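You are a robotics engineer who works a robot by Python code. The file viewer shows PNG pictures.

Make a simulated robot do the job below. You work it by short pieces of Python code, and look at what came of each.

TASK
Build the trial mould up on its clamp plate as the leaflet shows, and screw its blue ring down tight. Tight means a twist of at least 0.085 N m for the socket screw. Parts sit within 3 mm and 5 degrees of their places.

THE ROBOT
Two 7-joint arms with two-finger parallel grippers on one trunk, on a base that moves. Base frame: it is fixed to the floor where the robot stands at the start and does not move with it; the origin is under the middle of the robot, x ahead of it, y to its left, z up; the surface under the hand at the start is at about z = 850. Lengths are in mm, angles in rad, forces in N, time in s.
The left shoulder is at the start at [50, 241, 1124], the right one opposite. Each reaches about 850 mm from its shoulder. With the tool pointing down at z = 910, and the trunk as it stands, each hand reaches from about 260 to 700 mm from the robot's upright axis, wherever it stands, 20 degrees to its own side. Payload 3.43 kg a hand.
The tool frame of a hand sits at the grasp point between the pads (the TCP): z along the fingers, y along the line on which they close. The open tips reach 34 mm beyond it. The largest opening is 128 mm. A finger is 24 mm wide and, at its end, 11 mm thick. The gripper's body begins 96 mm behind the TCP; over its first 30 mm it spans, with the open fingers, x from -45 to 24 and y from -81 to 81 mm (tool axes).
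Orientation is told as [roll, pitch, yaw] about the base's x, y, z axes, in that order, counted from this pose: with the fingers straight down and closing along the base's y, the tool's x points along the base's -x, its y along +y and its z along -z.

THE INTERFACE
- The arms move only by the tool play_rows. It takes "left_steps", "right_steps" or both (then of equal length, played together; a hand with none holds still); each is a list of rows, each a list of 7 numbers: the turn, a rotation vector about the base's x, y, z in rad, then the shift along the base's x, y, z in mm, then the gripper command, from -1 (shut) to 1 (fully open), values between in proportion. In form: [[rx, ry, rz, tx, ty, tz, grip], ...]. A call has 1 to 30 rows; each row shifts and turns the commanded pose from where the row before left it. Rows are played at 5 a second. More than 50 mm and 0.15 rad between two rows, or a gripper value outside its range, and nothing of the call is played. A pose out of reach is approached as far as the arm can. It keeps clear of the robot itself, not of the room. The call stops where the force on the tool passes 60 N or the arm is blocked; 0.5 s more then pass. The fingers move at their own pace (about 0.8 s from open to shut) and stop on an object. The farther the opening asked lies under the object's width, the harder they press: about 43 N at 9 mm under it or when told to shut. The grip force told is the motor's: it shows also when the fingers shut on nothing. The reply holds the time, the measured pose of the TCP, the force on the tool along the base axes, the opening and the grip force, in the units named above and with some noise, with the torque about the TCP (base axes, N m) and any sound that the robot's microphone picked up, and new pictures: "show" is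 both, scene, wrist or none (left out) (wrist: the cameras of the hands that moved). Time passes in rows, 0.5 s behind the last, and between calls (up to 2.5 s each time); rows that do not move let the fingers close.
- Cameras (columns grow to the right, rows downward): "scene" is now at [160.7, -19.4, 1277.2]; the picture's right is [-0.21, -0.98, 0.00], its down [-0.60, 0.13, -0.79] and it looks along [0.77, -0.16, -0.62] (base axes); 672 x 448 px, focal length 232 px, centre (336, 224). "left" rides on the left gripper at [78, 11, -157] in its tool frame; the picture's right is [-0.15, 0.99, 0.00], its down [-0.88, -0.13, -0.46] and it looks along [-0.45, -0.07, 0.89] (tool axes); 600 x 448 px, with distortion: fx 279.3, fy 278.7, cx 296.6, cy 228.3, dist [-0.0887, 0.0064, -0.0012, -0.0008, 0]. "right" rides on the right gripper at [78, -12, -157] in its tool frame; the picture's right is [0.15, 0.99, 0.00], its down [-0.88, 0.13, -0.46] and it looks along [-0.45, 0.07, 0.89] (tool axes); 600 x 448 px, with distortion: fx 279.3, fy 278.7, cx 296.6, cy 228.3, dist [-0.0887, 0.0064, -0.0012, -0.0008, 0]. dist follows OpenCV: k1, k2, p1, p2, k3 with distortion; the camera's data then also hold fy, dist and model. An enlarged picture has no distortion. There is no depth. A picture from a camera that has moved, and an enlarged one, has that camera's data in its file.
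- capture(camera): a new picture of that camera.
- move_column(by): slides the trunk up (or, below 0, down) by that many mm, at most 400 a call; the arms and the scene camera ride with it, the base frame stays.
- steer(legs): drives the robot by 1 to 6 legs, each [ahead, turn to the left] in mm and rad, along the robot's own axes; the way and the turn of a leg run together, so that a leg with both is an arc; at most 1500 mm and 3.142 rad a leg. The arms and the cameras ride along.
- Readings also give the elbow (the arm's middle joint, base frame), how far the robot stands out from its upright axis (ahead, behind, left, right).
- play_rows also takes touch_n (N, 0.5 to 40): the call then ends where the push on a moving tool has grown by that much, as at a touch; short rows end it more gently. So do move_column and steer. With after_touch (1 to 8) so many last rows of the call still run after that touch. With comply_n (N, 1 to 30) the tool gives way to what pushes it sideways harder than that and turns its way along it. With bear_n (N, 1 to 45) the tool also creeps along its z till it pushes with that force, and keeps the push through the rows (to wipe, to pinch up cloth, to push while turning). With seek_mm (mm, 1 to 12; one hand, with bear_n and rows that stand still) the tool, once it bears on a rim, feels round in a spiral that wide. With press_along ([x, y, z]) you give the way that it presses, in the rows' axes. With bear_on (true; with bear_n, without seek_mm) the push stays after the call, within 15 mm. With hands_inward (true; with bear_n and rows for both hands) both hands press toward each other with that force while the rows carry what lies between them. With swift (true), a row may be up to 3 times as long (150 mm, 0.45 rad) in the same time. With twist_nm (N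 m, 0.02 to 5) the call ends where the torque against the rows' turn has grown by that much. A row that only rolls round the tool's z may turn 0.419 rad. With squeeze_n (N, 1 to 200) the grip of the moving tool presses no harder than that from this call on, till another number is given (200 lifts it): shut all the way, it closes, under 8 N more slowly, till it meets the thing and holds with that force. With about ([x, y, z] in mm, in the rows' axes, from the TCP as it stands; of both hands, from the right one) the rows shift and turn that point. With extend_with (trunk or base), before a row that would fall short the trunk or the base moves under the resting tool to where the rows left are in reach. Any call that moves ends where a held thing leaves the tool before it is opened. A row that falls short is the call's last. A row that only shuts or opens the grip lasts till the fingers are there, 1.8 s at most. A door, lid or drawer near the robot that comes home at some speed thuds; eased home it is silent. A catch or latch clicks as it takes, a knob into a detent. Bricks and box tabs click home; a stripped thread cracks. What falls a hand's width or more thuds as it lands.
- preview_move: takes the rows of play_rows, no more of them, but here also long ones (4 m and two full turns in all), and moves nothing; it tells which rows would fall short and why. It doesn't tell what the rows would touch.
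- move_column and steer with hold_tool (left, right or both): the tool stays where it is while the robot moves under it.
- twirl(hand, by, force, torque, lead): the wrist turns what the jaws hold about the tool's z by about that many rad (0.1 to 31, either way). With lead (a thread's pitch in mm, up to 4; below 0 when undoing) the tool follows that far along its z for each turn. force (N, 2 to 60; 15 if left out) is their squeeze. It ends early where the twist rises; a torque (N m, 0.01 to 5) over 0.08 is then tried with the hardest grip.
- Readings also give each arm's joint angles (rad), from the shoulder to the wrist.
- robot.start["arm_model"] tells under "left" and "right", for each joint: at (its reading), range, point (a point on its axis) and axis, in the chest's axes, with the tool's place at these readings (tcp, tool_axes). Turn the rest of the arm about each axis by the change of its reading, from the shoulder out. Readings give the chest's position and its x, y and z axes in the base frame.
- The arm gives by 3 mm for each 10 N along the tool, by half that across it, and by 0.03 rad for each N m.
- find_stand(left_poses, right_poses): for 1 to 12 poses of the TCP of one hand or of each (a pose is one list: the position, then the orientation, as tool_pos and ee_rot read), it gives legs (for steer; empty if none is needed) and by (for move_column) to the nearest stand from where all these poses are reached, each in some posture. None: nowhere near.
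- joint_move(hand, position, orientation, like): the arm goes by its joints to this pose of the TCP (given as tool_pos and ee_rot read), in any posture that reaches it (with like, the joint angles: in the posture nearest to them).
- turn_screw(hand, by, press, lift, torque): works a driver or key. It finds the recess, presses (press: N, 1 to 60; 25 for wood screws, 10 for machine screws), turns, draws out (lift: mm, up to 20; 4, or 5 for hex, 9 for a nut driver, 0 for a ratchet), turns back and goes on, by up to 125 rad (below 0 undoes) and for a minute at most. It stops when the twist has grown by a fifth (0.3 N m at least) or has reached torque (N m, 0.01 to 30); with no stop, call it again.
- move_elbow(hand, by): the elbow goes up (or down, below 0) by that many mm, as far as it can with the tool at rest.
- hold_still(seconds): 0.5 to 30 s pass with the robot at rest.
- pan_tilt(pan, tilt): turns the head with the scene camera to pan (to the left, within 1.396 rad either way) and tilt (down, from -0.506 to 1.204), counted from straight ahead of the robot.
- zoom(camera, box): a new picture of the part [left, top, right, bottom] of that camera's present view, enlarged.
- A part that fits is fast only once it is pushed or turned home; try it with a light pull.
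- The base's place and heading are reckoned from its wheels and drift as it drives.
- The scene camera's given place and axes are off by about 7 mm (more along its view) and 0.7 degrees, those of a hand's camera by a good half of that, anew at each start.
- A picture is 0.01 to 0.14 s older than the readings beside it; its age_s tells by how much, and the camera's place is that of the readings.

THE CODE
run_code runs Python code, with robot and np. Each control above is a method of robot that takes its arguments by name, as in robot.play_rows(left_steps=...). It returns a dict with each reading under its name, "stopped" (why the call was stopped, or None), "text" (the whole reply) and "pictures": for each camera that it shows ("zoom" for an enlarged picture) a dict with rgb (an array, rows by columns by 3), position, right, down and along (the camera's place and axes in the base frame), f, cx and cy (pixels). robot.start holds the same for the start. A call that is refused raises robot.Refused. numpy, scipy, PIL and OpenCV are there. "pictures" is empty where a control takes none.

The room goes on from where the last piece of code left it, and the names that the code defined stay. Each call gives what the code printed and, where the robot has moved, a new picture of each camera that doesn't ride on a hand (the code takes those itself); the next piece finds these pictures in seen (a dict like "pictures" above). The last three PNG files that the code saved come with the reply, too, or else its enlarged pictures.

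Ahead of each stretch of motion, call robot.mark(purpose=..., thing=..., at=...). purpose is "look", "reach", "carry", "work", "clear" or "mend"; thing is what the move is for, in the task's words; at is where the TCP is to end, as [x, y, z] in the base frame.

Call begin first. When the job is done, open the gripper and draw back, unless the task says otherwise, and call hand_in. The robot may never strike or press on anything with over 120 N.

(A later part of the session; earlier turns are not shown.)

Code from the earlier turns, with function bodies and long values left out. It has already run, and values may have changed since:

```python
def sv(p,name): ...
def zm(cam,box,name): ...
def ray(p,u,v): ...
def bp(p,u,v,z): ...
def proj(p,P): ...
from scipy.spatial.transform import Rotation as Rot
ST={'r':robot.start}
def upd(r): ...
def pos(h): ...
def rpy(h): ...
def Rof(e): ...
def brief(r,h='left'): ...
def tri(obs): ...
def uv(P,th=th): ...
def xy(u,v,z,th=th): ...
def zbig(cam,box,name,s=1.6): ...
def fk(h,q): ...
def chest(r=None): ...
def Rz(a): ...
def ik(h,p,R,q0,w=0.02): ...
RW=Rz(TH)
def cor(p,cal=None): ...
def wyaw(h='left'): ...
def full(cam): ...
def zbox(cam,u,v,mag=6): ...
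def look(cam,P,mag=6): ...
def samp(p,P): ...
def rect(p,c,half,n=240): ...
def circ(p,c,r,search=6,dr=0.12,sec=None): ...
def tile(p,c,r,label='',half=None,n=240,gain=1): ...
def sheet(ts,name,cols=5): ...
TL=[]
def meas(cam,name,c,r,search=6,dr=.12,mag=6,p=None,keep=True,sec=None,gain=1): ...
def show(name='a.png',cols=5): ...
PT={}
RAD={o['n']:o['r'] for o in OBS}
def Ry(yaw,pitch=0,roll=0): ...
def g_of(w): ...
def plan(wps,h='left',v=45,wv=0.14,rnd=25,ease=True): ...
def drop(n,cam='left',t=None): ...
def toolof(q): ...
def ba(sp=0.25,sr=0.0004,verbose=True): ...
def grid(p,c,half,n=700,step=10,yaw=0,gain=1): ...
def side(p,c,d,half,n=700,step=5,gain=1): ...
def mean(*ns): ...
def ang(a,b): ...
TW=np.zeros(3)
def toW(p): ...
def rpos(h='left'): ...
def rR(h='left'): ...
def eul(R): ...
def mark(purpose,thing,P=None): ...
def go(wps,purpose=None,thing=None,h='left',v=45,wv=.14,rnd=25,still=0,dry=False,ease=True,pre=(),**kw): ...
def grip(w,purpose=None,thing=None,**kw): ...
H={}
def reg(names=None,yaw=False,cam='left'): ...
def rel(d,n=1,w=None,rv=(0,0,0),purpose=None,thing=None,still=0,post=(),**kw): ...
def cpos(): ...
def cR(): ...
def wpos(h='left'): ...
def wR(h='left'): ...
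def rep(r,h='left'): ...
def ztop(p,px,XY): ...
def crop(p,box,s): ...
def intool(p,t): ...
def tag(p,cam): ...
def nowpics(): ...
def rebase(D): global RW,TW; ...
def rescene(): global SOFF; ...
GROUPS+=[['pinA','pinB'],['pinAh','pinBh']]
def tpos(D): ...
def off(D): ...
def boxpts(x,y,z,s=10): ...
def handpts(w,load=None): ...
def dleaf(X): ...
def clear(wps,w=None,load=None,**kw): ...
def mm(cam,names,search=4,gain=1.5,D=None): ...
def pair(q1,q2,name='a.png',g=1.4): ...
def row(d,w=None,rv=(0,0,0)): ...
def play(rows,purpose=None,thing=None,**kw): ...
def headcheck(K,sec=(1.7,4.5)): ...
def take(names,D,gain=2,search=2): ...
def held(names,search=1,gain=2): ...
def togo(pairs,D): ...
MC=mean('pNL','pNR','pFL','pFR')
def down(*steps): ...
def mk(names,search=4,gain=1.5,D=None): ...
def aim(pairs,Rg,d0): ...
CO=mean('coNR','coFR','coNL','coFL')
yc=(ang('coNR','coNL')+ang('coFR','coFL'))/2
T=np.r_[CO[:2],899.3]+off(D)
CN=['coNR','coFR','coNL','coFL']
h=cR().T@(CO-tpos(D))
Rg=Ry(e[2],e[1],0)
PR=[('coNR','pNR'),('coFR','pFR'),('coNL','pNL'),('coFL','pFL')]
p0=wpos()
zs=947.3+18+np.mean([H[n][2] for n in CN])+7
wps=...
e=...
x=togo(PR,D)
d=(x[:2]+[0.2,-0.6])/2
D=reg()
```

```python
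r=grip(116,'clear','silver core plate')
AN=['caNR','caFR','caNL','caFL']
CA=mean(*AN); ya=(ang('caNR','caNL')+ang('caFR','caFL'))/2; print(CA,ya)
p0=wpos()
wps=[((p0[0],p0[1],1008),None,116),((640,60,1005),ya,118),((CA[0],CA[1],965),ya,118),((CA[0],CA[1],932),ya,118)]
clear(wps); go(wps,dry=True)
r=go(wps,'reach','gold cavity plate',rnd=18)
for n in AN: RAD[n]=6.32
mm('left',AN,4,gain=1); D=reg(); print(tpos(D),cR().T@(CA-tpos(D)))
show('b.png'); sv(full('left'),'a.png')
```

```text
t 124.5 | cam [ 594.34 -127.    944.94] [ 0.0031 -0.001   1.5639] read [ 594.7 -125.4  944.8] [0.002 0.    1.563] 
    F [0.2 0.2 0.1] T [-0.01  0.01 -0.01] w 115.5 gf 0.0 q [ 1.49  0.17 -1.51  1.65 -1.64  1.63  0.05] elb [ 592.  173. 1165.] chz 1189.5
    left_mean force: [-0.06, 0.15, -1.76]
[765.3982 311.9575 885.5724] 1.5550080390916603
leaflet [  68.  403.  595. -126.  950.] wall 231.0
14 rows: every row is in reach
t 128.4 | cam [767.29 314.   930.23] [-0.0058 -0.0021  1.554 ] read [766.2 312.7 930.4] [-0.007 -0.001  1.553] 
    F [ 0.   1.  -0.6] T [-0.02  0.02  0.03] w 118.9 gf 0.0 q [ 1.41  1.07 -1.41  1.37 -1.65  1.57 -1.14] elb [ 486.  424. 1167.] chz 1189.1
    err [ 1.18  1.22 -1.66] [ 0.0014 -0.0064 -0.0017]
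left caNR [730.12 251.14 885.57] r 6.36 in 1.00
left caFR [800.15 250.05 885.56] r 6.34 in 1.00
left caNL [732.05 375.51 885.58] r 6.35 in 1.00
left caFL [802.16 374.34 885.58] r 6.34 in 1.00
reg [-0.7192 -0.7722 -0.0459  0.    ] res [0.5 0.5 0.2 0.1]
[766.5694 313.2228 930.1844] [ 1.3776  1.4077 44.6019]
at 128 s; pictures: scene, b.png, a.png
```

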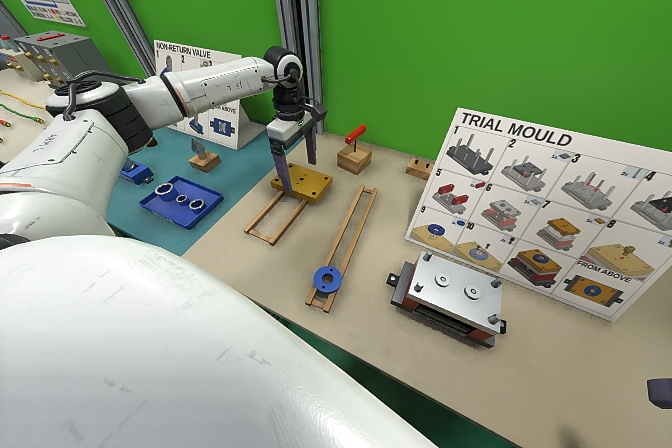

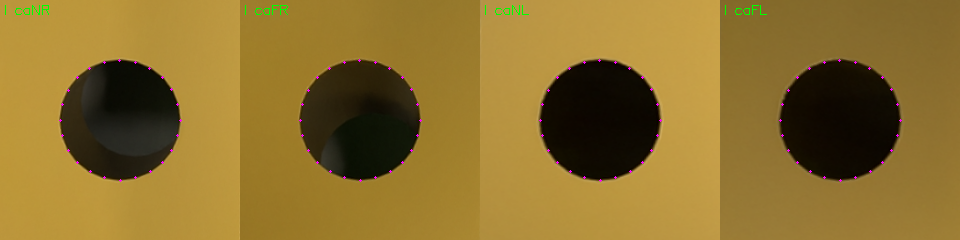

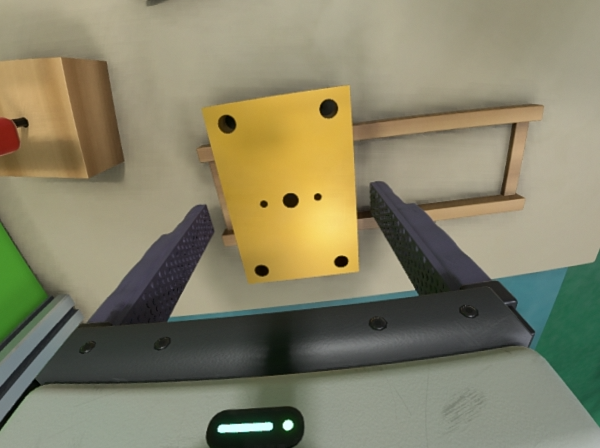

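```python
T=np.r_[CA[:2],901]+off(D); e=eul(wR())
r=go([(T,Ry(ya,e[1]*.4,e[0]*.4),116)],'reach','gold cavity plate',v=15)
mm('left',AN,4,gain=1); D=reg(); h=cR().T@(CA-tpos(D)); print(tpos(D),h); TL.clear()
assert np.abs(h[:2]).max()<2.5
r=grip(0,'reach','gold cavity plate')
take(AN,D,gain=1,search=3); e=eul(wR()); Rg=Ry(e[2],e[1],0)
PR=[('caNR','pNR'),('caFR','pFR'),('caNL','pNL'),('caFL','pFL')]; x=aim(PR,Rg,0); p0=wpos()
zs=947.3+22+np.mean([H[n][2] for n in AN])+6
wps=[((p0[0],p0[1],955),Rg,0),((620,110,zs+18),Rz(x[2])@Rg,0),((x[0],x[1],zs+18),Rz(x[2])@Rg,0),((x[0],x[1],zs),Rz(x[2])@Rg,0)]
clear(wps,100,((-75,75),(-50,50),(15,38))); go(wps,dry=True); show('b.png')
```

```text
t 129.6 | cam [763.44 311.86 901.73] [0.0034 0.003  1.5546] read [762.9 311.8 903. ] [0.002 0.002 1.554] 
    F [ 0.  -0.6  0.4] T [ 0.02 -0.01  0.  ] w 115.8 gf 0.1 q [ 1.36  1.06 -1.42  1.36 -1.66  1.52 -1.14] elb [ 486.  422. 1158.] chz 1189.1
    err [-2.3  -0.12  1.4 ] [-0.003   0.0053 -0.0009]
left caNR [729.2  250.44 885.57] r 6.36 in 1.00
left caFR [799.17 249.29 885.56] r 6.35 in 1.00
left caNL [731.23 374.62 885.58] r 6.34 in 1.00
left caFL [801.23 373.41 885.58] r 6.33 in 1.00
reg [ 0.1693 -0.0696  0.2025  0.0004] res [0.2 0.5 0.2 0.2]
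[763.6052 311.7923 901.9346] [-0.2429 -1.845  16.3555]
t 130.7 | cam [764.56 311.94 901.52] [-0.0033  0.0003  1.5539] read [763.2 311.7 903.2] [-0.003  0.001  1.554] 
    F [ 0.4  0.5 -0.2] T [ 0.    0.04 -0.05] w 100.1 gf 42.8 q [ 1.36  1.07 -1.42  1.37 -1.66  1.51 -1.14] elb [ 480.  422. 1160.] chz 1189.1
    left_mean force: [-0.04, -0.12, 0.18]
left caNR [728.6  250.73 885.37] r 6.36 in 1.00
    [61.8  34.97 16.05]
left caFR [798.44 249.54 885.36] r 6.34 in 1.00
    [ 61.81 -34.88  16.29]
left caNL [730.66 374.74 885.37] r 6.34 in 1.00
    [-62.22  35.01  16.01]
left caFL [800.59 373.59 885.38] r 6.34 in 1.00
    [-62.25 -34.94  16.23]
aim [ 593.6086 -126.9872    0.0095] res [ 0.12  0.02 -0.11 -0.02  0.08 -0.   -0.09 -0.01]
leaflet [  95.  398.  608.    6. 1009.] wall 242.0
14 rows: every row is in reach
at 131 s; pictures: scene, b.png
```

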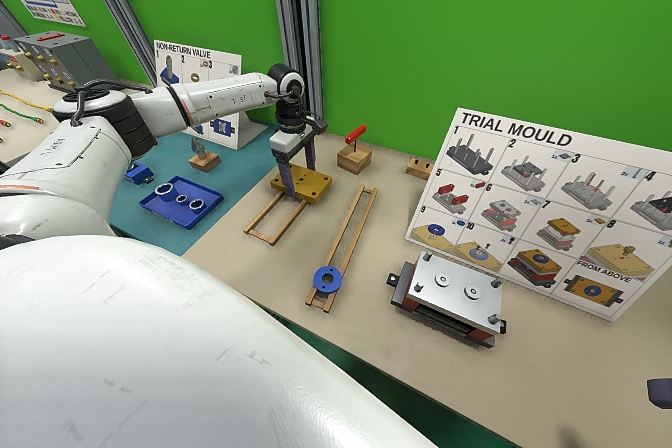

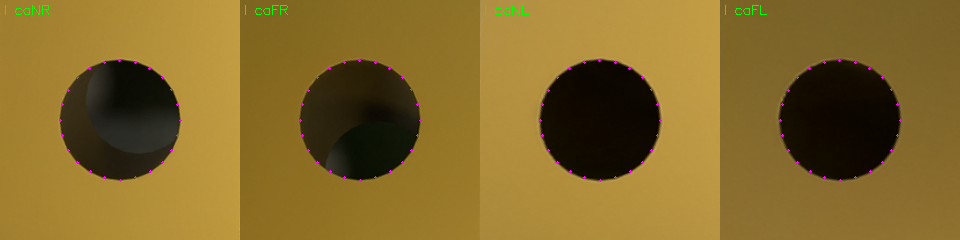

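```python
r=go(wps,'carry','gold cavity plate',v=34,rnd=20)
held(AN,search=2,gain=1)
meas('left','pNR',PT['pNR'],4,2.5,0,sec=(0.8,3.9)); meas('left','pFR',PT['pFR'],4,2.5,0,sec=(-0.6,1.4)); D=reg(); x=togo(PR,D)
for n,m in PR:
    if n=='caFR': continue
    e=tpos(D)+cR()@H[n]; c=meas('scene',n,e,RAD[n],2.5,.04,keep=False); print('   d',(c-e).round(2),'to go',(PT[m]-c).round(2))
show('b.png',5); sv(full('left'),'a.png')
```

```text
t 134.8 | cam [ 594.99 -128.85  990.2 ] [-0.     -0.0013  1.5661] read [ 595.  -128.2  991.2] [ 0.    -0.002  1.566] 
    F [ 0.2 -0.2 -9.3] T [-0.   -0.02 -0.02] w 100.1 gf 43.2 q [ 1.58  0.15 -1.45  1.63 -1.56  1.69  0.06] elb [ 596.  168. 1193.] chz 1186.8
    err [ 1.37 -1.44 -0.59] [ 0.0023 -0.      0.0026]
left caNR [ 559.74 -190.51  974.07] r 6.40 in 0.99
    in hand [61.85 34.97 16.05] moved [ 0.05 -0.   -0.  ]
left caFR [ 629.59 -190.84  973.83] r 6.36 in 1.00
    in hand [ 61.86 -34.88  16.29] moved [ 0.04 -0.   -0.  ]
left caNL [560.29 -66.49 974.27] r 6.35 in 1.00
    in hand [-62.17  35.    16.01] moved [ 0.05 -0.01 -0.  ]
left caFL [630.21 -66.8  974.06] r 6.33 in 1.00
    in hand [-62.19 -34.93  16.23] moved [ 0.06  0.01 -0.  ]
left pNR [ 558.61 -189.35  947.23] r 4.00 in 1.00
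left pFR [ 629.25 -190.22  947.25] r 4.00 in 0.75
reg [-0.7666  1.0962 -1.3657  0.0005] res [1.1 1.3]
to go [-0.6214  0.7817 -0.0034] res [ 0.12  0.03 -0.11 -0.01  0.09 -0.   -0.1  -0.02] z [np.float64(972.7), np.float64(972.5), np.float64(972.9), np.float64(972.7)]
scene caNR [ 559.83 -190.4   972.7 ] r 6.33 in 1.00
   d [ 0.85 -0.98  0.  ] to go [ -1.77   1.84 -25.48]
scene caNL [560.71 -66.   972.91] r 6.35 in 0.99
   d [ 1.19 -0.61  0.  ] to go [ -1.72   1.49 -25.65]
scene caFL [631.08 -66.37 972.69] r 6.30 in 0.99
   d [ 1.64 -0.66  0.  ] to go [ -1.98   1.36 -25.43]
at 135 s; pictures: scene, b.png, a.png
```

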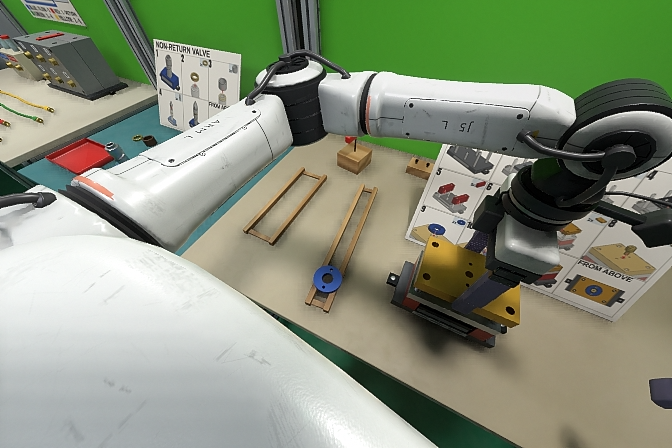

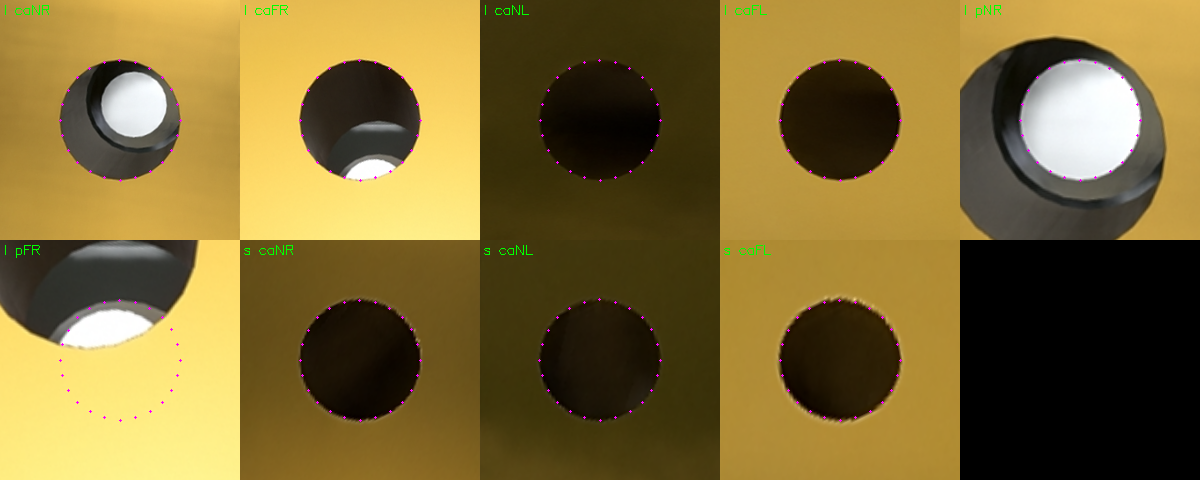

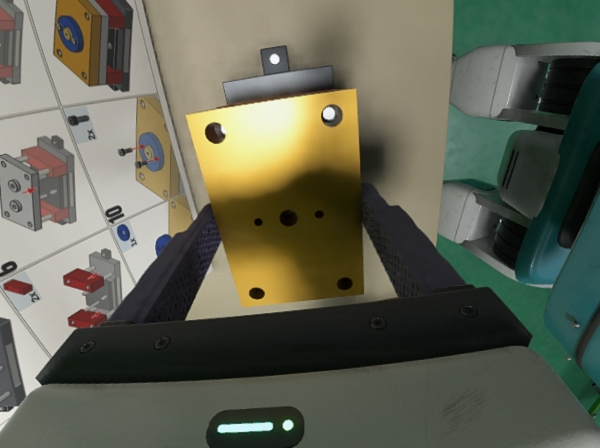

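```python
drop('pFR')
r=play([row([-1.0,1.2,-2],rv=(0,0,-0.003))]+down(2,2,2,2,3,3,3,2,2,1.5,1.2,1.2,1.2,1.2,1.2),'carry','gold cavity plate',touch_n=11)
mm('left',['pNL','pFL','pNR','pFR'],2,gain=1); D=reg(); print(tpos(D),'top',[(tpos(D)+cR()@H[n])[2].round(1) for n in AN])
show('b.png',6); pair(look('left',MC,1.7),look('scene',MC-[0,0,35],4))
```

```text
t 138.8 | cam [ 594.02 -126.16  966.54] [-0.0022  0.0011  1.5644] read [ 593.6 -126.4  966.6] [-0.002  0.002  1.562] 
    F [ 0.3 -0.2 -7.9] T [-0.01 -0.01  0.02] w 100.1 gf 43.2 q [ 1.54  0.16 -1.49  1.66 -1.6   1.65  0.06] elb [ 594.  174. 1178.] chz 1186.7
    stopped in row 16 (left hand): the force on the tool changed by as much as was asked; the commanded pose now lies on the row's line, as far along as the tool got
left pNL [559.62 -61.94 947.25] r 4.11 in 0.92
left pFL [630.49 -62.51 947.26] r 4.12 in 1.00
left pNR [ 558.86 -187.61  947.23] r 4.09 in 1.00
left pFR [ 629.58 -188.07  947.25] r 4.09 in 1.00
reg [-0.8772 -0.8    -2.0225 -0.0004] res [0.6 0.5 1.  0.4]
[ 593.1469 -126.9594  964.5197] top [np.float64(948.5), np.float64(948.4), np.float64(948.4), np.float64(948.3)]
at 139 s; pictures: scene, b.png, a.png
```

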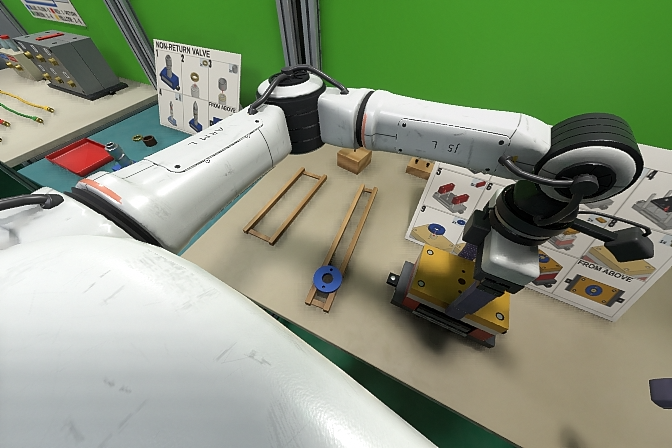

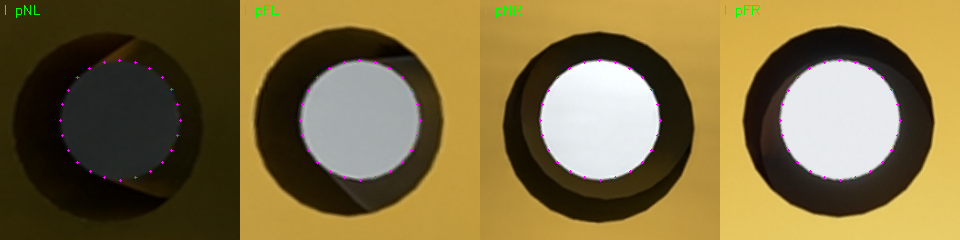

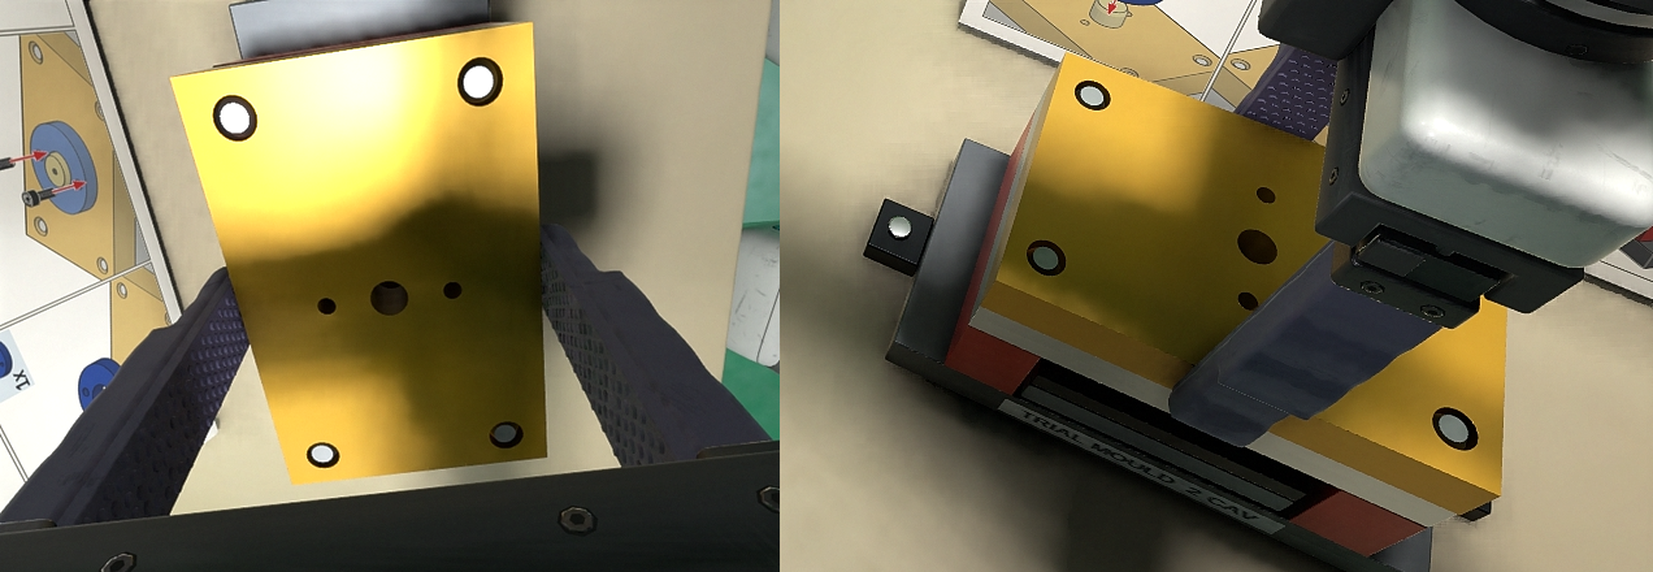

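```python
r=grip(116,'clear','gold cavity plate')
mm('left',['pNL','pFL','pNR','pFR'],2,gain=1,D=D); D=reg()
MC=mean('pNL','pNR','pFL','pFR')
for n,du,rr in (('mC',0,6.25),('mN',-21,3.05),('mF',21,3.05)):
    RAD[n]=rr; PT[n]=meas('left',n,np.r_[MC[0]+du,MC[1],948.2]-D[:3],rr,1.5,.05)+D[:3]
GROUPS.append(['mC','mN','mF'])
p0=wpos()
r=go([((p0[0],p0[1],1000),None,116),((640,-20,1012),1.0,80)],'reach','sprue bush',rnd=10)
mm('left',['pNL','pFL','pNR','pFR','mC','mN','mF'],3,gain=1); D=reg()
mm('scene',['pNL','pFL','pNR','pFR','mC','mN','mF'],2,gain=1); Ds=reg(cam='scene')
show('b.png',7); sv(look('scene',MC-[0,0,35],4),'a.png')
```

```text
t 139.6 | cam [ 592.72 -126.5   967.06] [-0.0034  0.0024  1.565 ] read [ 593.1 -126.9  966.3] [-0.002  0.002  1.562] 
    F [ 0.8  0.2 -0.3] T [-0.01  0.01 -0.01] w 116.1 gf 0.1 q [ 1.54  0.17 -1.49  1.66 -1.6   1.65  0.06] elb [ 595.  176. 1178.] chz 1186.9
    left_mean force: [0.34, -0.49, -2.21]
left pNL [559.79 -64.09 949.28] r 4.07 in 0.92
left pFL [629.93 -64.47 949.28] r 4.08 in 1.00
left pNR [ 559.14 -188.46  949.25] r 4.05 in 1.00
left pFR [ 629.21 -188.82  949.28] r 4.05 in 1.00
reg [-0.9239 -0.1743 -2.3116 -0.0012] res [0.2 0.8 1.  0.1]
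left mC [ 594.09 -126.7   950.51] r 6.25 in 1.00
left mN [ 573.12 -126.58  950.51] r 3.05 in 1.00
left mF [ 615.13 -126.84  950.51] r 3.05 in 1.00
t 141.2 | cam [ 640.01  -17.88 1009.74] [0.0049 0.004  0.9984] read [ 639.7  -17.6 1010.2] [0.006 0.003 0.995] 
    F [-0.5  0.  -0.2] T [0.03 0.03 0.01] w 80.2 gf 0.0 q [ 1.58  0.48 -1.4   1.77 -1.52  1.74 -0.71] elb [ 585.  272. 1191.] chz 1186.8
    err [-0.21  2.27 -1.96] [ 0.      0.0065 -0.0035]
left pNL [559.63 -64.1  947.25] r 4.06 in 1.00
left pFL [629.88 -64.56 947.26] r 4.07 in 1.00
left pNR [ 556.93 -190.06  947.23] r 3.83 in 0.51
left pFR [ 628.96 -188.7   947.25] r 4.05 in 1.00
left mC [ 593.97 -126.51  948.2 ] r 6.28 in 0.99
left mN [ 572.91 -126.33  948.2 ] r 3.12 in 1.00
left mF [ 614.96 -126.65  948.2 ] r 3.11 in 1.00
reg [-0.6548 -0.4617 -0.7883  0.    ] res [ 0.7  0.4 10.6  1.6  0.8  0.9  0.6]
scene pNL [559.05 -64.63 947.25] r 4.10 in 1.00
scene pFL [629.14 -65.11 947.26] r 4.10 in 1.00
scene pNR [ 558.09 -188.65  947.23] r 4.09 in 1.00
scene pFR [ 628.12 -189.14  947.25] r 4.10 in 1.00
scene mC [ 593.15 -126.96  948.2 ] r 6.20 in 1.00
scene mN [ 572.14 -126.81  948.2 ] r 3.01 in 1.00
scene mF [ 614.23 -127.11  948.2 ] r 2.99 in 1.00
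reg [-0.044   0.1061  0.0434  0.    ] res [0.2 0.1 0.1 0.  0.1 0.2 0. ]
at 141 s; pictures: scene, b.png, a.png
```

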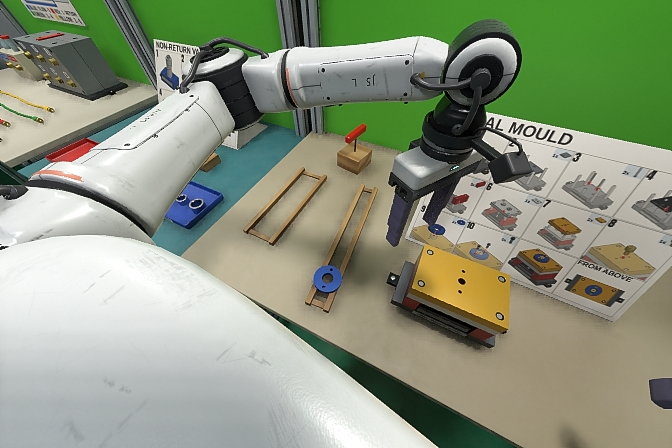

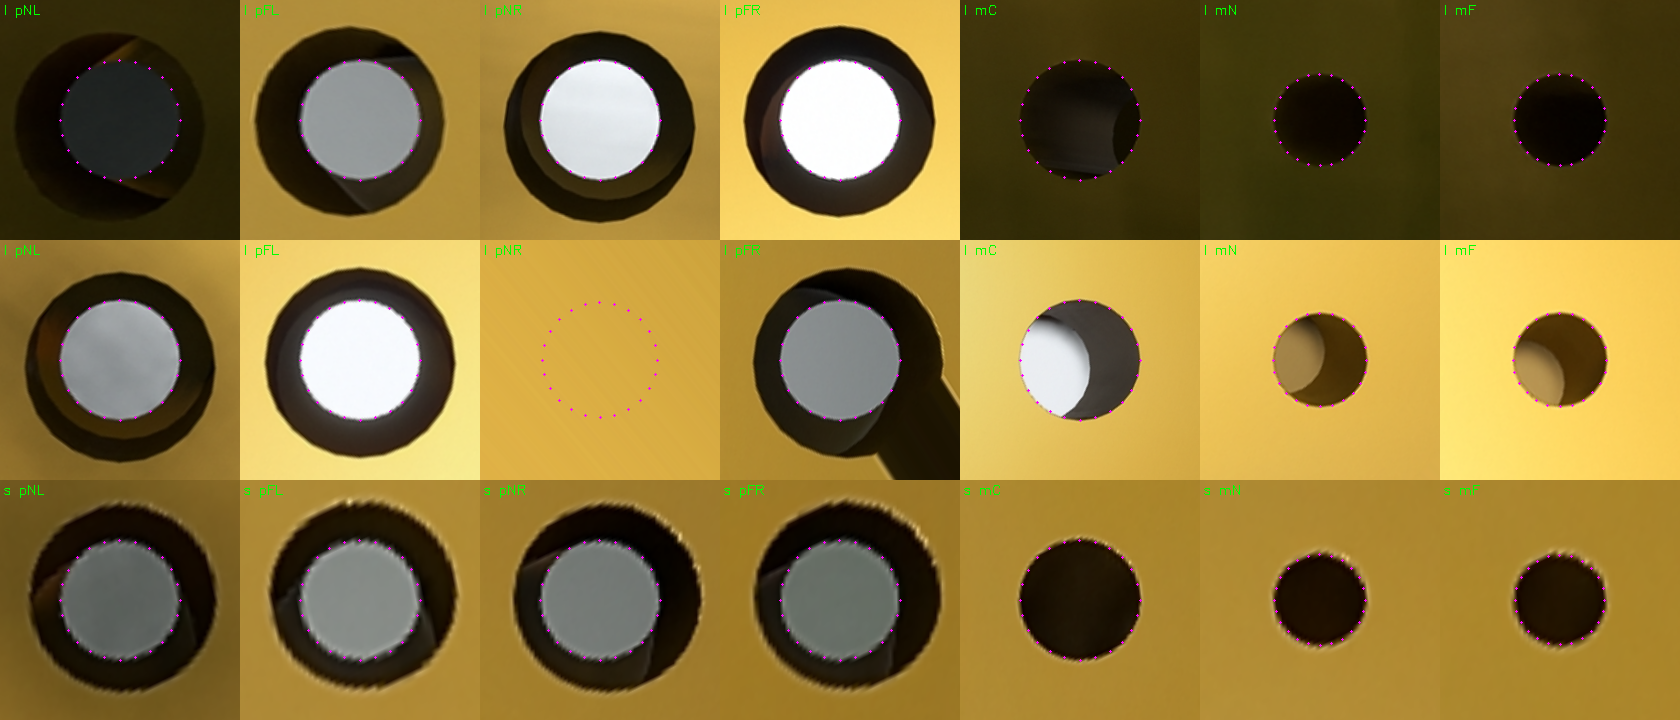

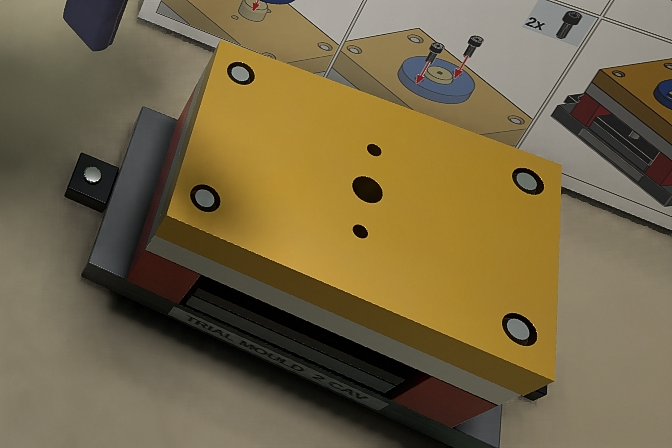

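```python
drop('pNR')
mark('reach','sprue bush')
r=upd(robot.steer(legs=[[0,-0.68]],hold_tool='left')); rep(r); print(r['robot x, y, heading'],r['chest position'])
sv(full('left'),'a.png')
```

```text
t 147.7 | cam [ 641.38  -25.5  1011.24] [ 0.0029 -0.0035  0.9812] read [ 640.4  -25.  1011. ] [ 0.004 -0.003  0.983] 
    F [-0.8 -1.   0.7] T [0. 0. 0.] w 80.2 gf 0.1 q [ 1.51  1.56 -1.26  2.39 -1.38  1.75 -0.46] elb [ 659.  268. 1191.] chz 1186.8
[166.0, -113.8, -1.223] [165.6, -110.7, 1186.8]
at 148 s; pictures: scene, a.png
```

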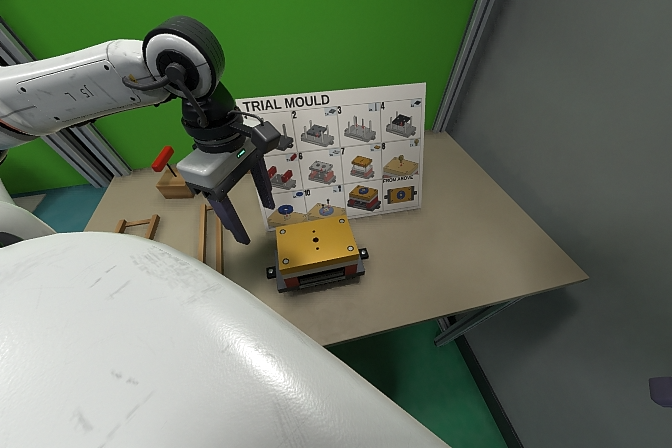

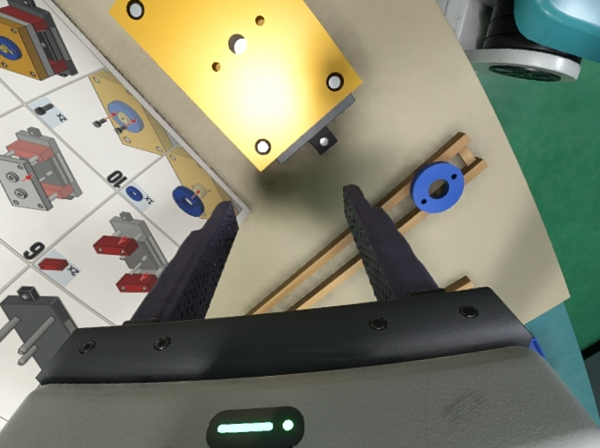

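```python
SOFF=np.zeros(3)
mm('scene',['pNL','pNR','pFL','pFR','mC'],6,gain=1); mm('left',['pNL','pFL','mC','mN','mF','riC'],6,gain=1)
Ds=reg(cam='scene',yaw=True); Dl=reg(yaw=True); show('b.png',6)
assert np.abs(Ds-Dl)[:2].max()<4 and abs(Ds[3]-Dl[3])<.006
rebase(0.6*Dl+0.4*Ds); rescene()
BU=PT['bush']; print(BU)
wps=[((800,85,1035),0.3,40),((955,70,1005),-0.05,34),((BU[0],BU[1],955),-0.15,34),((BU[0],BU[1],933),-0.15,34)]
clear(wps+[((BU[0],BU[1],912),-0.15,34)]); go(wps+[((BU[0],BU[1],912),-0.15,34)],dry=True)
```

```text
scene pNL [561.55 -66.58 947.25] r 4.12 in 0.99
scene pNR [ 560.08 -190.72  947.23] r 4.14 in 0.97
scene pFL [631.76 -67.36 947.26] r 4.14 in 1.00
scene pFR [ 630.24 -191.55  947.25] r 4.15 in 1.00
scene mC [ 595.46 -129.13  948.2 ] r 6.17 in 0.99
left pNL [560.41 -66.63 947.25] r 4.08 in 1.00
left pFL [630.83 -67.55 947.26] r 4.08 in 1.00
left mC [ 594.38 -129.52  948.2 ] r 6.31 in 1.00
left mN [ 573.28 -129.2   948.2 ] r 3.13 in 1.00
left mF [ 615.5  -129.78  948.2 ] r 3.13 in 1.00
left riC [529.82 103.43 873.33] r 12.32 in 0.99
reg [-2.5876  2.4459 -0.271   0.0043] res [0.  0.  0.1 0.1 0.1]
reg [-1.8111  2.6905 -1.0997  0.0065] res [0.3 0.3 0.3 0.2 0.1 0.4]
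reg [-0.4758 -0.1441 -0.2636 -0.0013] res [0.  0.  0.1 0.1 0.1]
SOFF [-0.6079 -0.0869 -0.2636]
[984.9281 -42.0585 890.5287]
leaflet [ 20.  41. 981. -29. 956.] wall 37.0
14 rows: every row is in reach
at 148 s; pictures: scene, b.png
```

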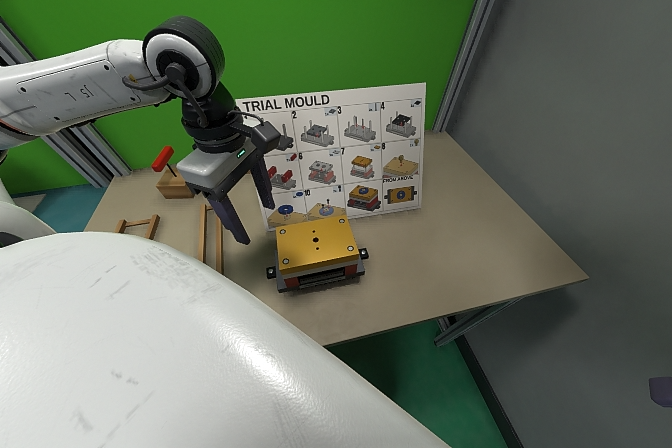

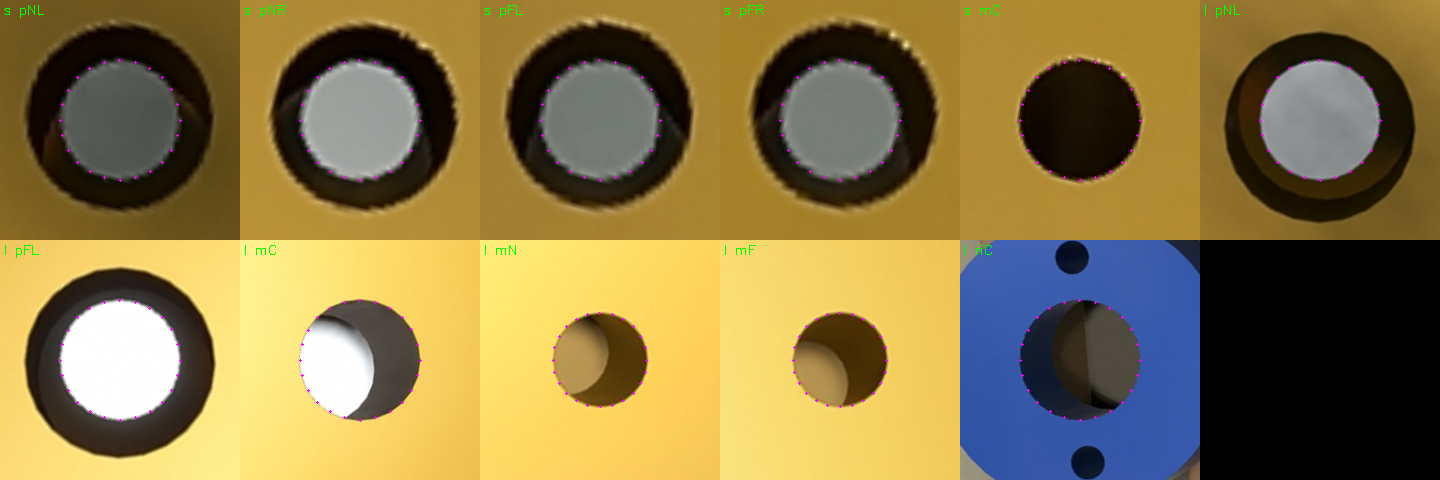

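```python
r=go(wps,'reach','sprue bush')
def forearm(dz=0):
    e=RW.T@(ST['r']['left_elbow']-TW)+[0,0,dz/2]; w=wpos()+wR()@[0,0,-236]+[0,0,dz]; return dleaf(np.linspace(e,w,60))
print('forearm axis to leaflet',forearm(),forearm(-21))
RAD['scrA']=RAD['scrB']=4.78
mm('left',['bush','pinBh','scrA'],4,gain=1.3); D=reg(['bush','pinBh']); print(tpos(D),BU)
show('b.png'); sv(full('left'),'a.png')
```

```text
t 150.7 | cam [984.94 -40.51 933.4 ] [-0.0003  0.0027 -0.1449] read [984.6 -40.7 932.7] [-0.005  0.002 -0.148] 
    F [-0.2  0.2  1. ] T [ 0.04 -0.    0.  ] w 33.2 gf 0.1 q [ 1.44  0.94 -1.32  0.65 -1.73  1.59 -2.75] elb [ 719.   95. 1166.] chz 1187.2
    err [-0.19  1.44 -0.06] [-0.0023  0.0027  0.0037]
forearm axis to leaflet 65.01669620691086 51.8909662078839
left bush [983.83 -41.39 890.53] r 10.55 in 1.00
left pinBh [ 976.8  -121.43  876.28] r 6.90 in 1.00
left scrA [991.02  34.22 886.55] r 4.96 in 0.83
reg [ 1.2535 -0.6914 -0.5065 -0.0001] res [0.3 0.3]
[986.1896 -41.1974 932.8912] [984.9281 -42.0585 890.5287]
at 151 s; pictures: scene, b.png, a.png
```

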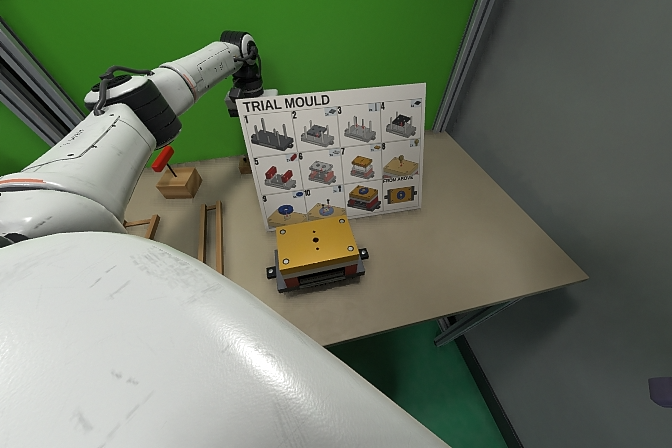

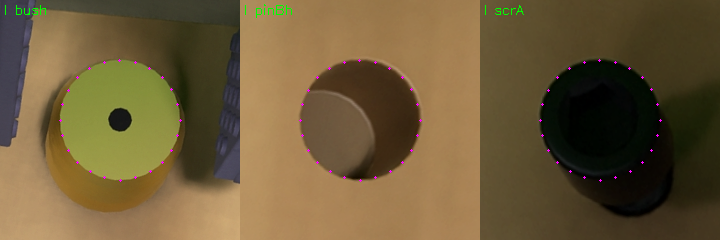

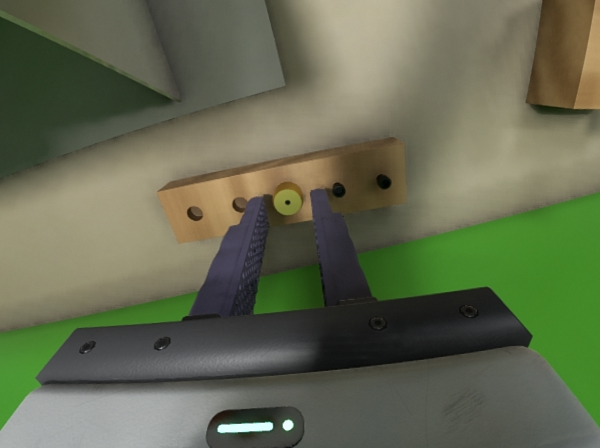

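```python
drop('scrA')
T=np.r_[BU[:2],913.3]+off(D)
r=go([(T,None,34)],'reach','sprue bush',v=10)
mm('left',['bush','pinBh'],3,gain=1.3); D=reg(['bush','pinBh']); h=cR().T@(BU-tpos(D)); print(tpos(D),h,forearm())
assert np.abs(h[:2]).max()<2.2
r=grip(0,'reach','sprue bush',squeeze_n=25)
take(['bush'],D,gain=1,search=3); e=eul(wR()); Rg=Ry(e[2],e[1],0); print(e)
p0=wpos(); Rm=Rz(0.15)@Rg; K=PT['mC']; x=K-Rm@H['bush']; zs=948.2+14+22+H['bush'][2]+8
wps=[((p0[0],p0[1],975),Rg,0),((955,70,1015),Rz(.1)@Rg,0),((800,85,1040),Rm,0),((680,10,1040),Rm,0),((x[0],x[1],1040),Rm,0),((x[0],x[1],zs),Rm,0)]
clear(wps,24,((-12,12),(-12,12),(22,60))); go(wps,dry=True); show('b.png')
```

```text
t 151.6 | cam [981.63 -41.89 912.88] [-0.0023  0.0019 -0.1435] read [982.6 -42.4 913.3] [-0.006  0.    -0.146] 
    F [ 0.6  0.7 -0.5] T [-0.02  0.    0.01] w 33.2 gf 0.1 q [ 1.39  0.94 -1.32  0.66 -1.72  1.55 -2.74] elb [ 714.   96. 1161.] chz 1187.2
    err [-1.21 -0.72 -0.2 ] [-0.0017 -0.0011  0.0017]
left bush [981.97 -41.25 890.53] r 10.48 in 1.00
left pinBh [ 975.   -120.84  876.28] r 6.85 in 1.00
reg [ 2.6939 -0.7098  0.5183 -0.0001] res [0.3 0.1]
[984.3215 -42.6029 913.3975] [-0.5659  0.6775 22.8663] 52.56170814864244
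t 152.5 | cam [983.12 -42.6  912.87] [-0.0049  0.0011 -0.1533] read [982.6 -42.5 913.3] [-0.003 -0.001 -0.153] 
    F [-0.1 -0.3  0.2] T [ 0.02 -0.    0.03] w 22.5 gf 23.9 q [ 1.39  0.94 -1.32  0.66 -1.72  1.55 -2.75] elb [ 714.   96. 1161.] chz 1187.2
    left_mean force: [-0.13, 0.03, -0.18]
left bush [983.63 -42.84 890.01] r 10.52 in 0.99
    [-0.57 -0.04 22.86]
[-0.004  0.    -0.153]
leaflet [ 20.  41. 981. -36. 964.] wall 39.0
16 rows: every row is in reach
at 153 s; pictures: scene, b.png
```

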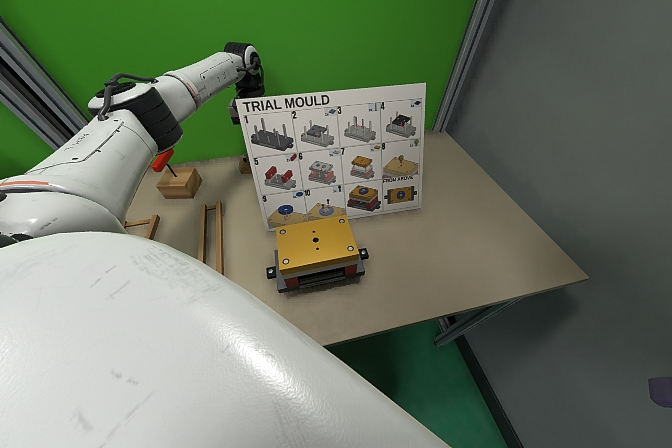

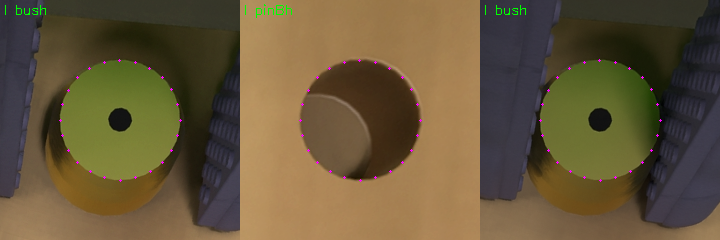

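```python
def golift(wps,lift,purpose,thing,**kw):
    s=np.array([0,0,sum(lift)]); return go([(np.array(p,float)-s,R,g) for p,R,g in wps],pre=[row([0,0,k]) for k in lift],**(mark(purpose,thing,wps[-1][0]) or kw))
r=golift(wps,[4,8,14],'carry','sprue bush',rnd=18)
held(['bush'],gain=1); mm('left',['pNL','pNR','pFL','pFR','mN'],3,gain=1); D=reg(); print(tpos(D))
show('b.png',6); pair(look('left',K+[0,0,15]),look('scene',K+[0,0,20]),g=1.1)
```

```text
t 156.7 | cam [ 591.39 -126.15 1013.4 ] [ 0.0026  0.0035 -0.0002] read [ 590.3 -127.5 1014.8] [0.002 0.003 0.   ] 
    F [-0.1 -0.2 -0.4] T [-0.01  0.03 -0.01] w 22.5 gf 23.8 q [ 1.52  1.08 -1.27  2.3  -1.41  1.78 -1.07] elb [ 713.  141. 1187.] chz 1187.2
    err [-1.91 -0.17 25.25] [0.0023 0.0032 0.003 ]
left bush [ 591.93 -126.13  990.54] r 10.50 in 0.93
    in hand [-0.62 -0.03 22.86] moved [-0.06  0.01 -0.  ]
left pNL [559.09 -63.64 947.25] r 4.04 in 0.79
left pNR [ 558.19 -187.57  947.23] r 4.05 in 0.93
left pFL [629.22 -64.08 947.26] r 4.08 in 1.00
left pFR [ 628.17 -188.05  947.25] r 4.07 in 0.76
left mN [ 572.26 -125.81  948.2 ] r 3.04 in 1.00
reg [-0.1406 -0.9335  0.1484 -0.    ] res [0.2 0.2 0.3 0.1 0.3]
[ 591.2498 -127.0856 1013.5486]
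at 157 s; pictures: scene, b.png, a.png
```

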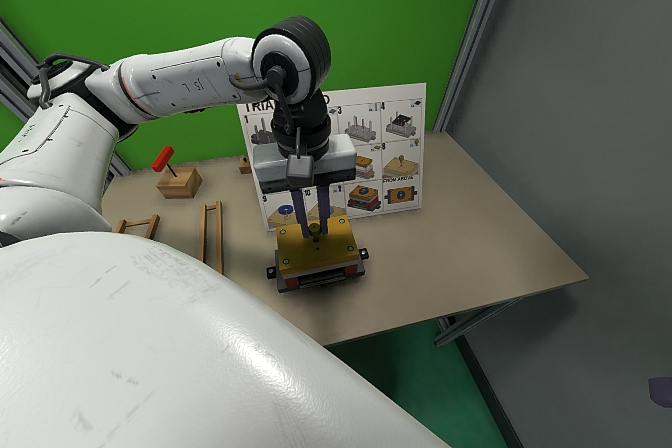

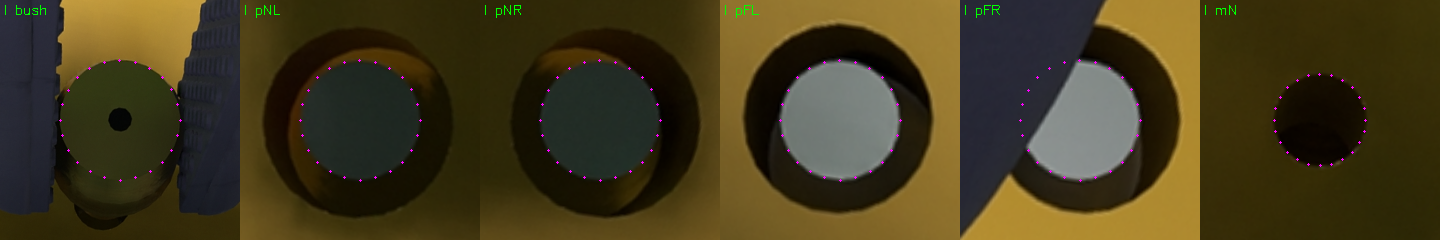

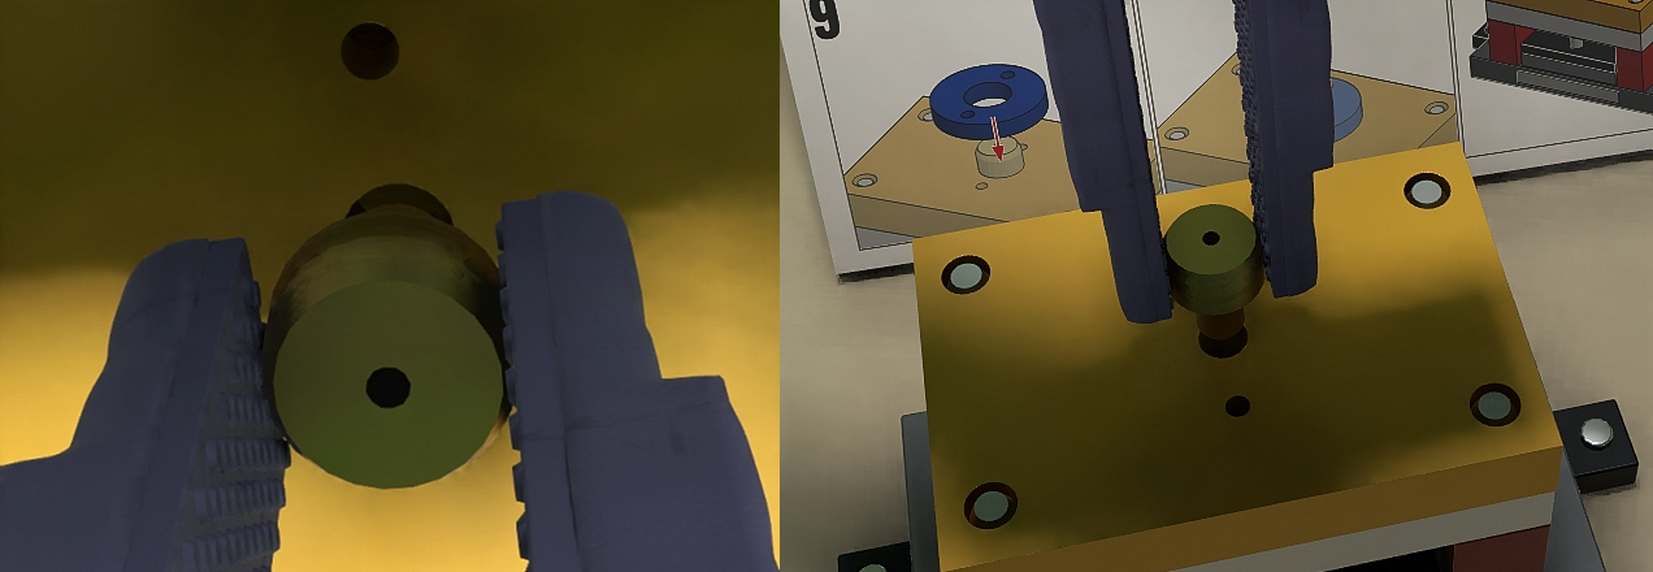

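```python
top=tpos(D)+cR()@H['bush']; c=meas('scene','bush_',top,10.5,1.5,.04,keep=False); print(top,c-top); TL.clear()
ax=Rot.from_matrix(wR()@Rg.T).as_matrix()[:,2]; print('axis',ax)
q=look('scene',K+[0,0,20]); o=q['position']; print('slope',(o[2]-960)/np.linalg.norm((top-o)[:2]))
sheet([side(q,np.r_[top[:2],968],None,32,n=800,step=4,gain=2.2)],'a.png')
```

```text
scene bush_ [ 591.89 -127.07  990.68] r 10.50 in 0.89
[ 591.7936 -127.0603  990.6835] [ 0.097  -0.0092  0.    ]
axis [ 0.0032 -0.0023  1.    ]
slope 1.3888425860815201
at 157 s; pictures: a.png
```

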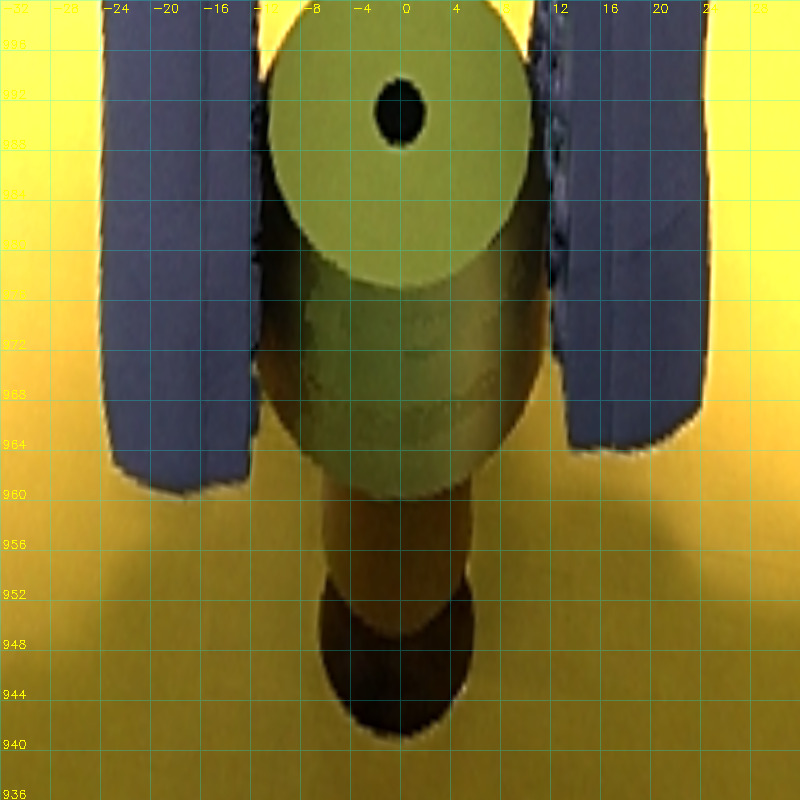

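```python
H['bushB']=H['bush']+Rg.T@[0,0,-35]
dd=K-(tpos(D)+cR()@H['bushB']); print(dd)
r=rel([dd[0],dd[1],-5.5],2,purpose='carry',thing='sprue bush')
mm('left',['pNL','pNR','pFL','mN'],3,gain=1); D=reg(); dd=K-(tpos(D)+cR()@H['bushB']); print(dd); TL.clear()
if np.linalg.norm(dd[:2])<1.3:
    r=play([row([dd[0]*.8,dd[1]*.8,-0.6])]+down(1.4,1.4,1.5,2,3,3,3,2.5,2,1.2,1.2,1.2,1.2),'carry','sprue bush',touch_n=5)
    mm('left',['pNL','pNR','pFL','mN'],3,gain=1); D=reg(); held(['bush'],gain=1); print(tpos(D)+cR()@H['bush']); TL.clear()
pair(look('left',K+[0,0,15]),look('scene',K+[0,0,20]),g=1.2)
```

```text
[ 1.4925  0.0928 -7.4838]
t 157.4 | cam [ 594.15 -126.77 1009.1 ] [0.0037 0.0033 0.0004] read [ 593.3 -126.1 1008.5] [0.004 0.003 0.   ] 
    F [ 0.2 -0.  -1. ] T [-0.02  0.   -0.03] w 22.5 gf 24.1 q [ 1.51  1.09 -1.28  2.3  -1.43  1.77 -1.09] elb [ 710.  142. 1183.] chz 1187.1
left pNL [559.53 -64.03 947.25] r 4.07 in 0.78
left pNR [ 558.72 -188.81  947.23] r 4.06 in 0.93
left pFL [630.16 -64.48 947.26] r 4.10 in 1.00
left mN [ 572.88 -126.62  948.2 ] r 3.07 in 1.00
reg [-0.3504 -0.2196 -1.2744 -0.0002] res [0.4 0.3 0.2 0.1]
[-1.0645 -0.0688 -1.7653]
t 159.3 | cam [ 592.22 -125.95 1002.9 ] [ 0.0027  0.006  -0.0001] read [ 593.  -127.8 1005.2] [0.002 0.005 0.   ] 
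    F [-1.8  0.   0.9] T [0.01 0.08 0.04] w 22.5 gf 23.7 q [ 1.49  1.1  -1.28  2.3  -1.44  1.76 -1.09] elb [ 712.  142. 1182.] chz 1187.1
    stopped in row 7 (left hand): the force on the tool changed by as much as was asked; the commanded pose now lies on the row's line, as far along as the tool got
left pNL [557.01 -63.72 947.25] r 4.04 in 0.78
left pNR [ 556.2  -187.33  947.23] r 4.04 in 0.93
left pFL [626.91 -64.12 947.26] r 4.06 in 1.00
left mN [ 570.45 -125.71  948.2 ] r 3.05 in 1.00
reg [ 1.7179 -0.9937  0.6966 -0.0005] res [0.6 0.2 0.4 1.1]
left bush [ 592.72 -125.93  980.04] r 10.51 in 0.85
    in hand [-0.64 -0.04 22.86] moved [-0.02 -0.01 -0.  ]
[ 594.4426 -126.9201  980.7345]
at 159 s; pictures: scene, a.png
```

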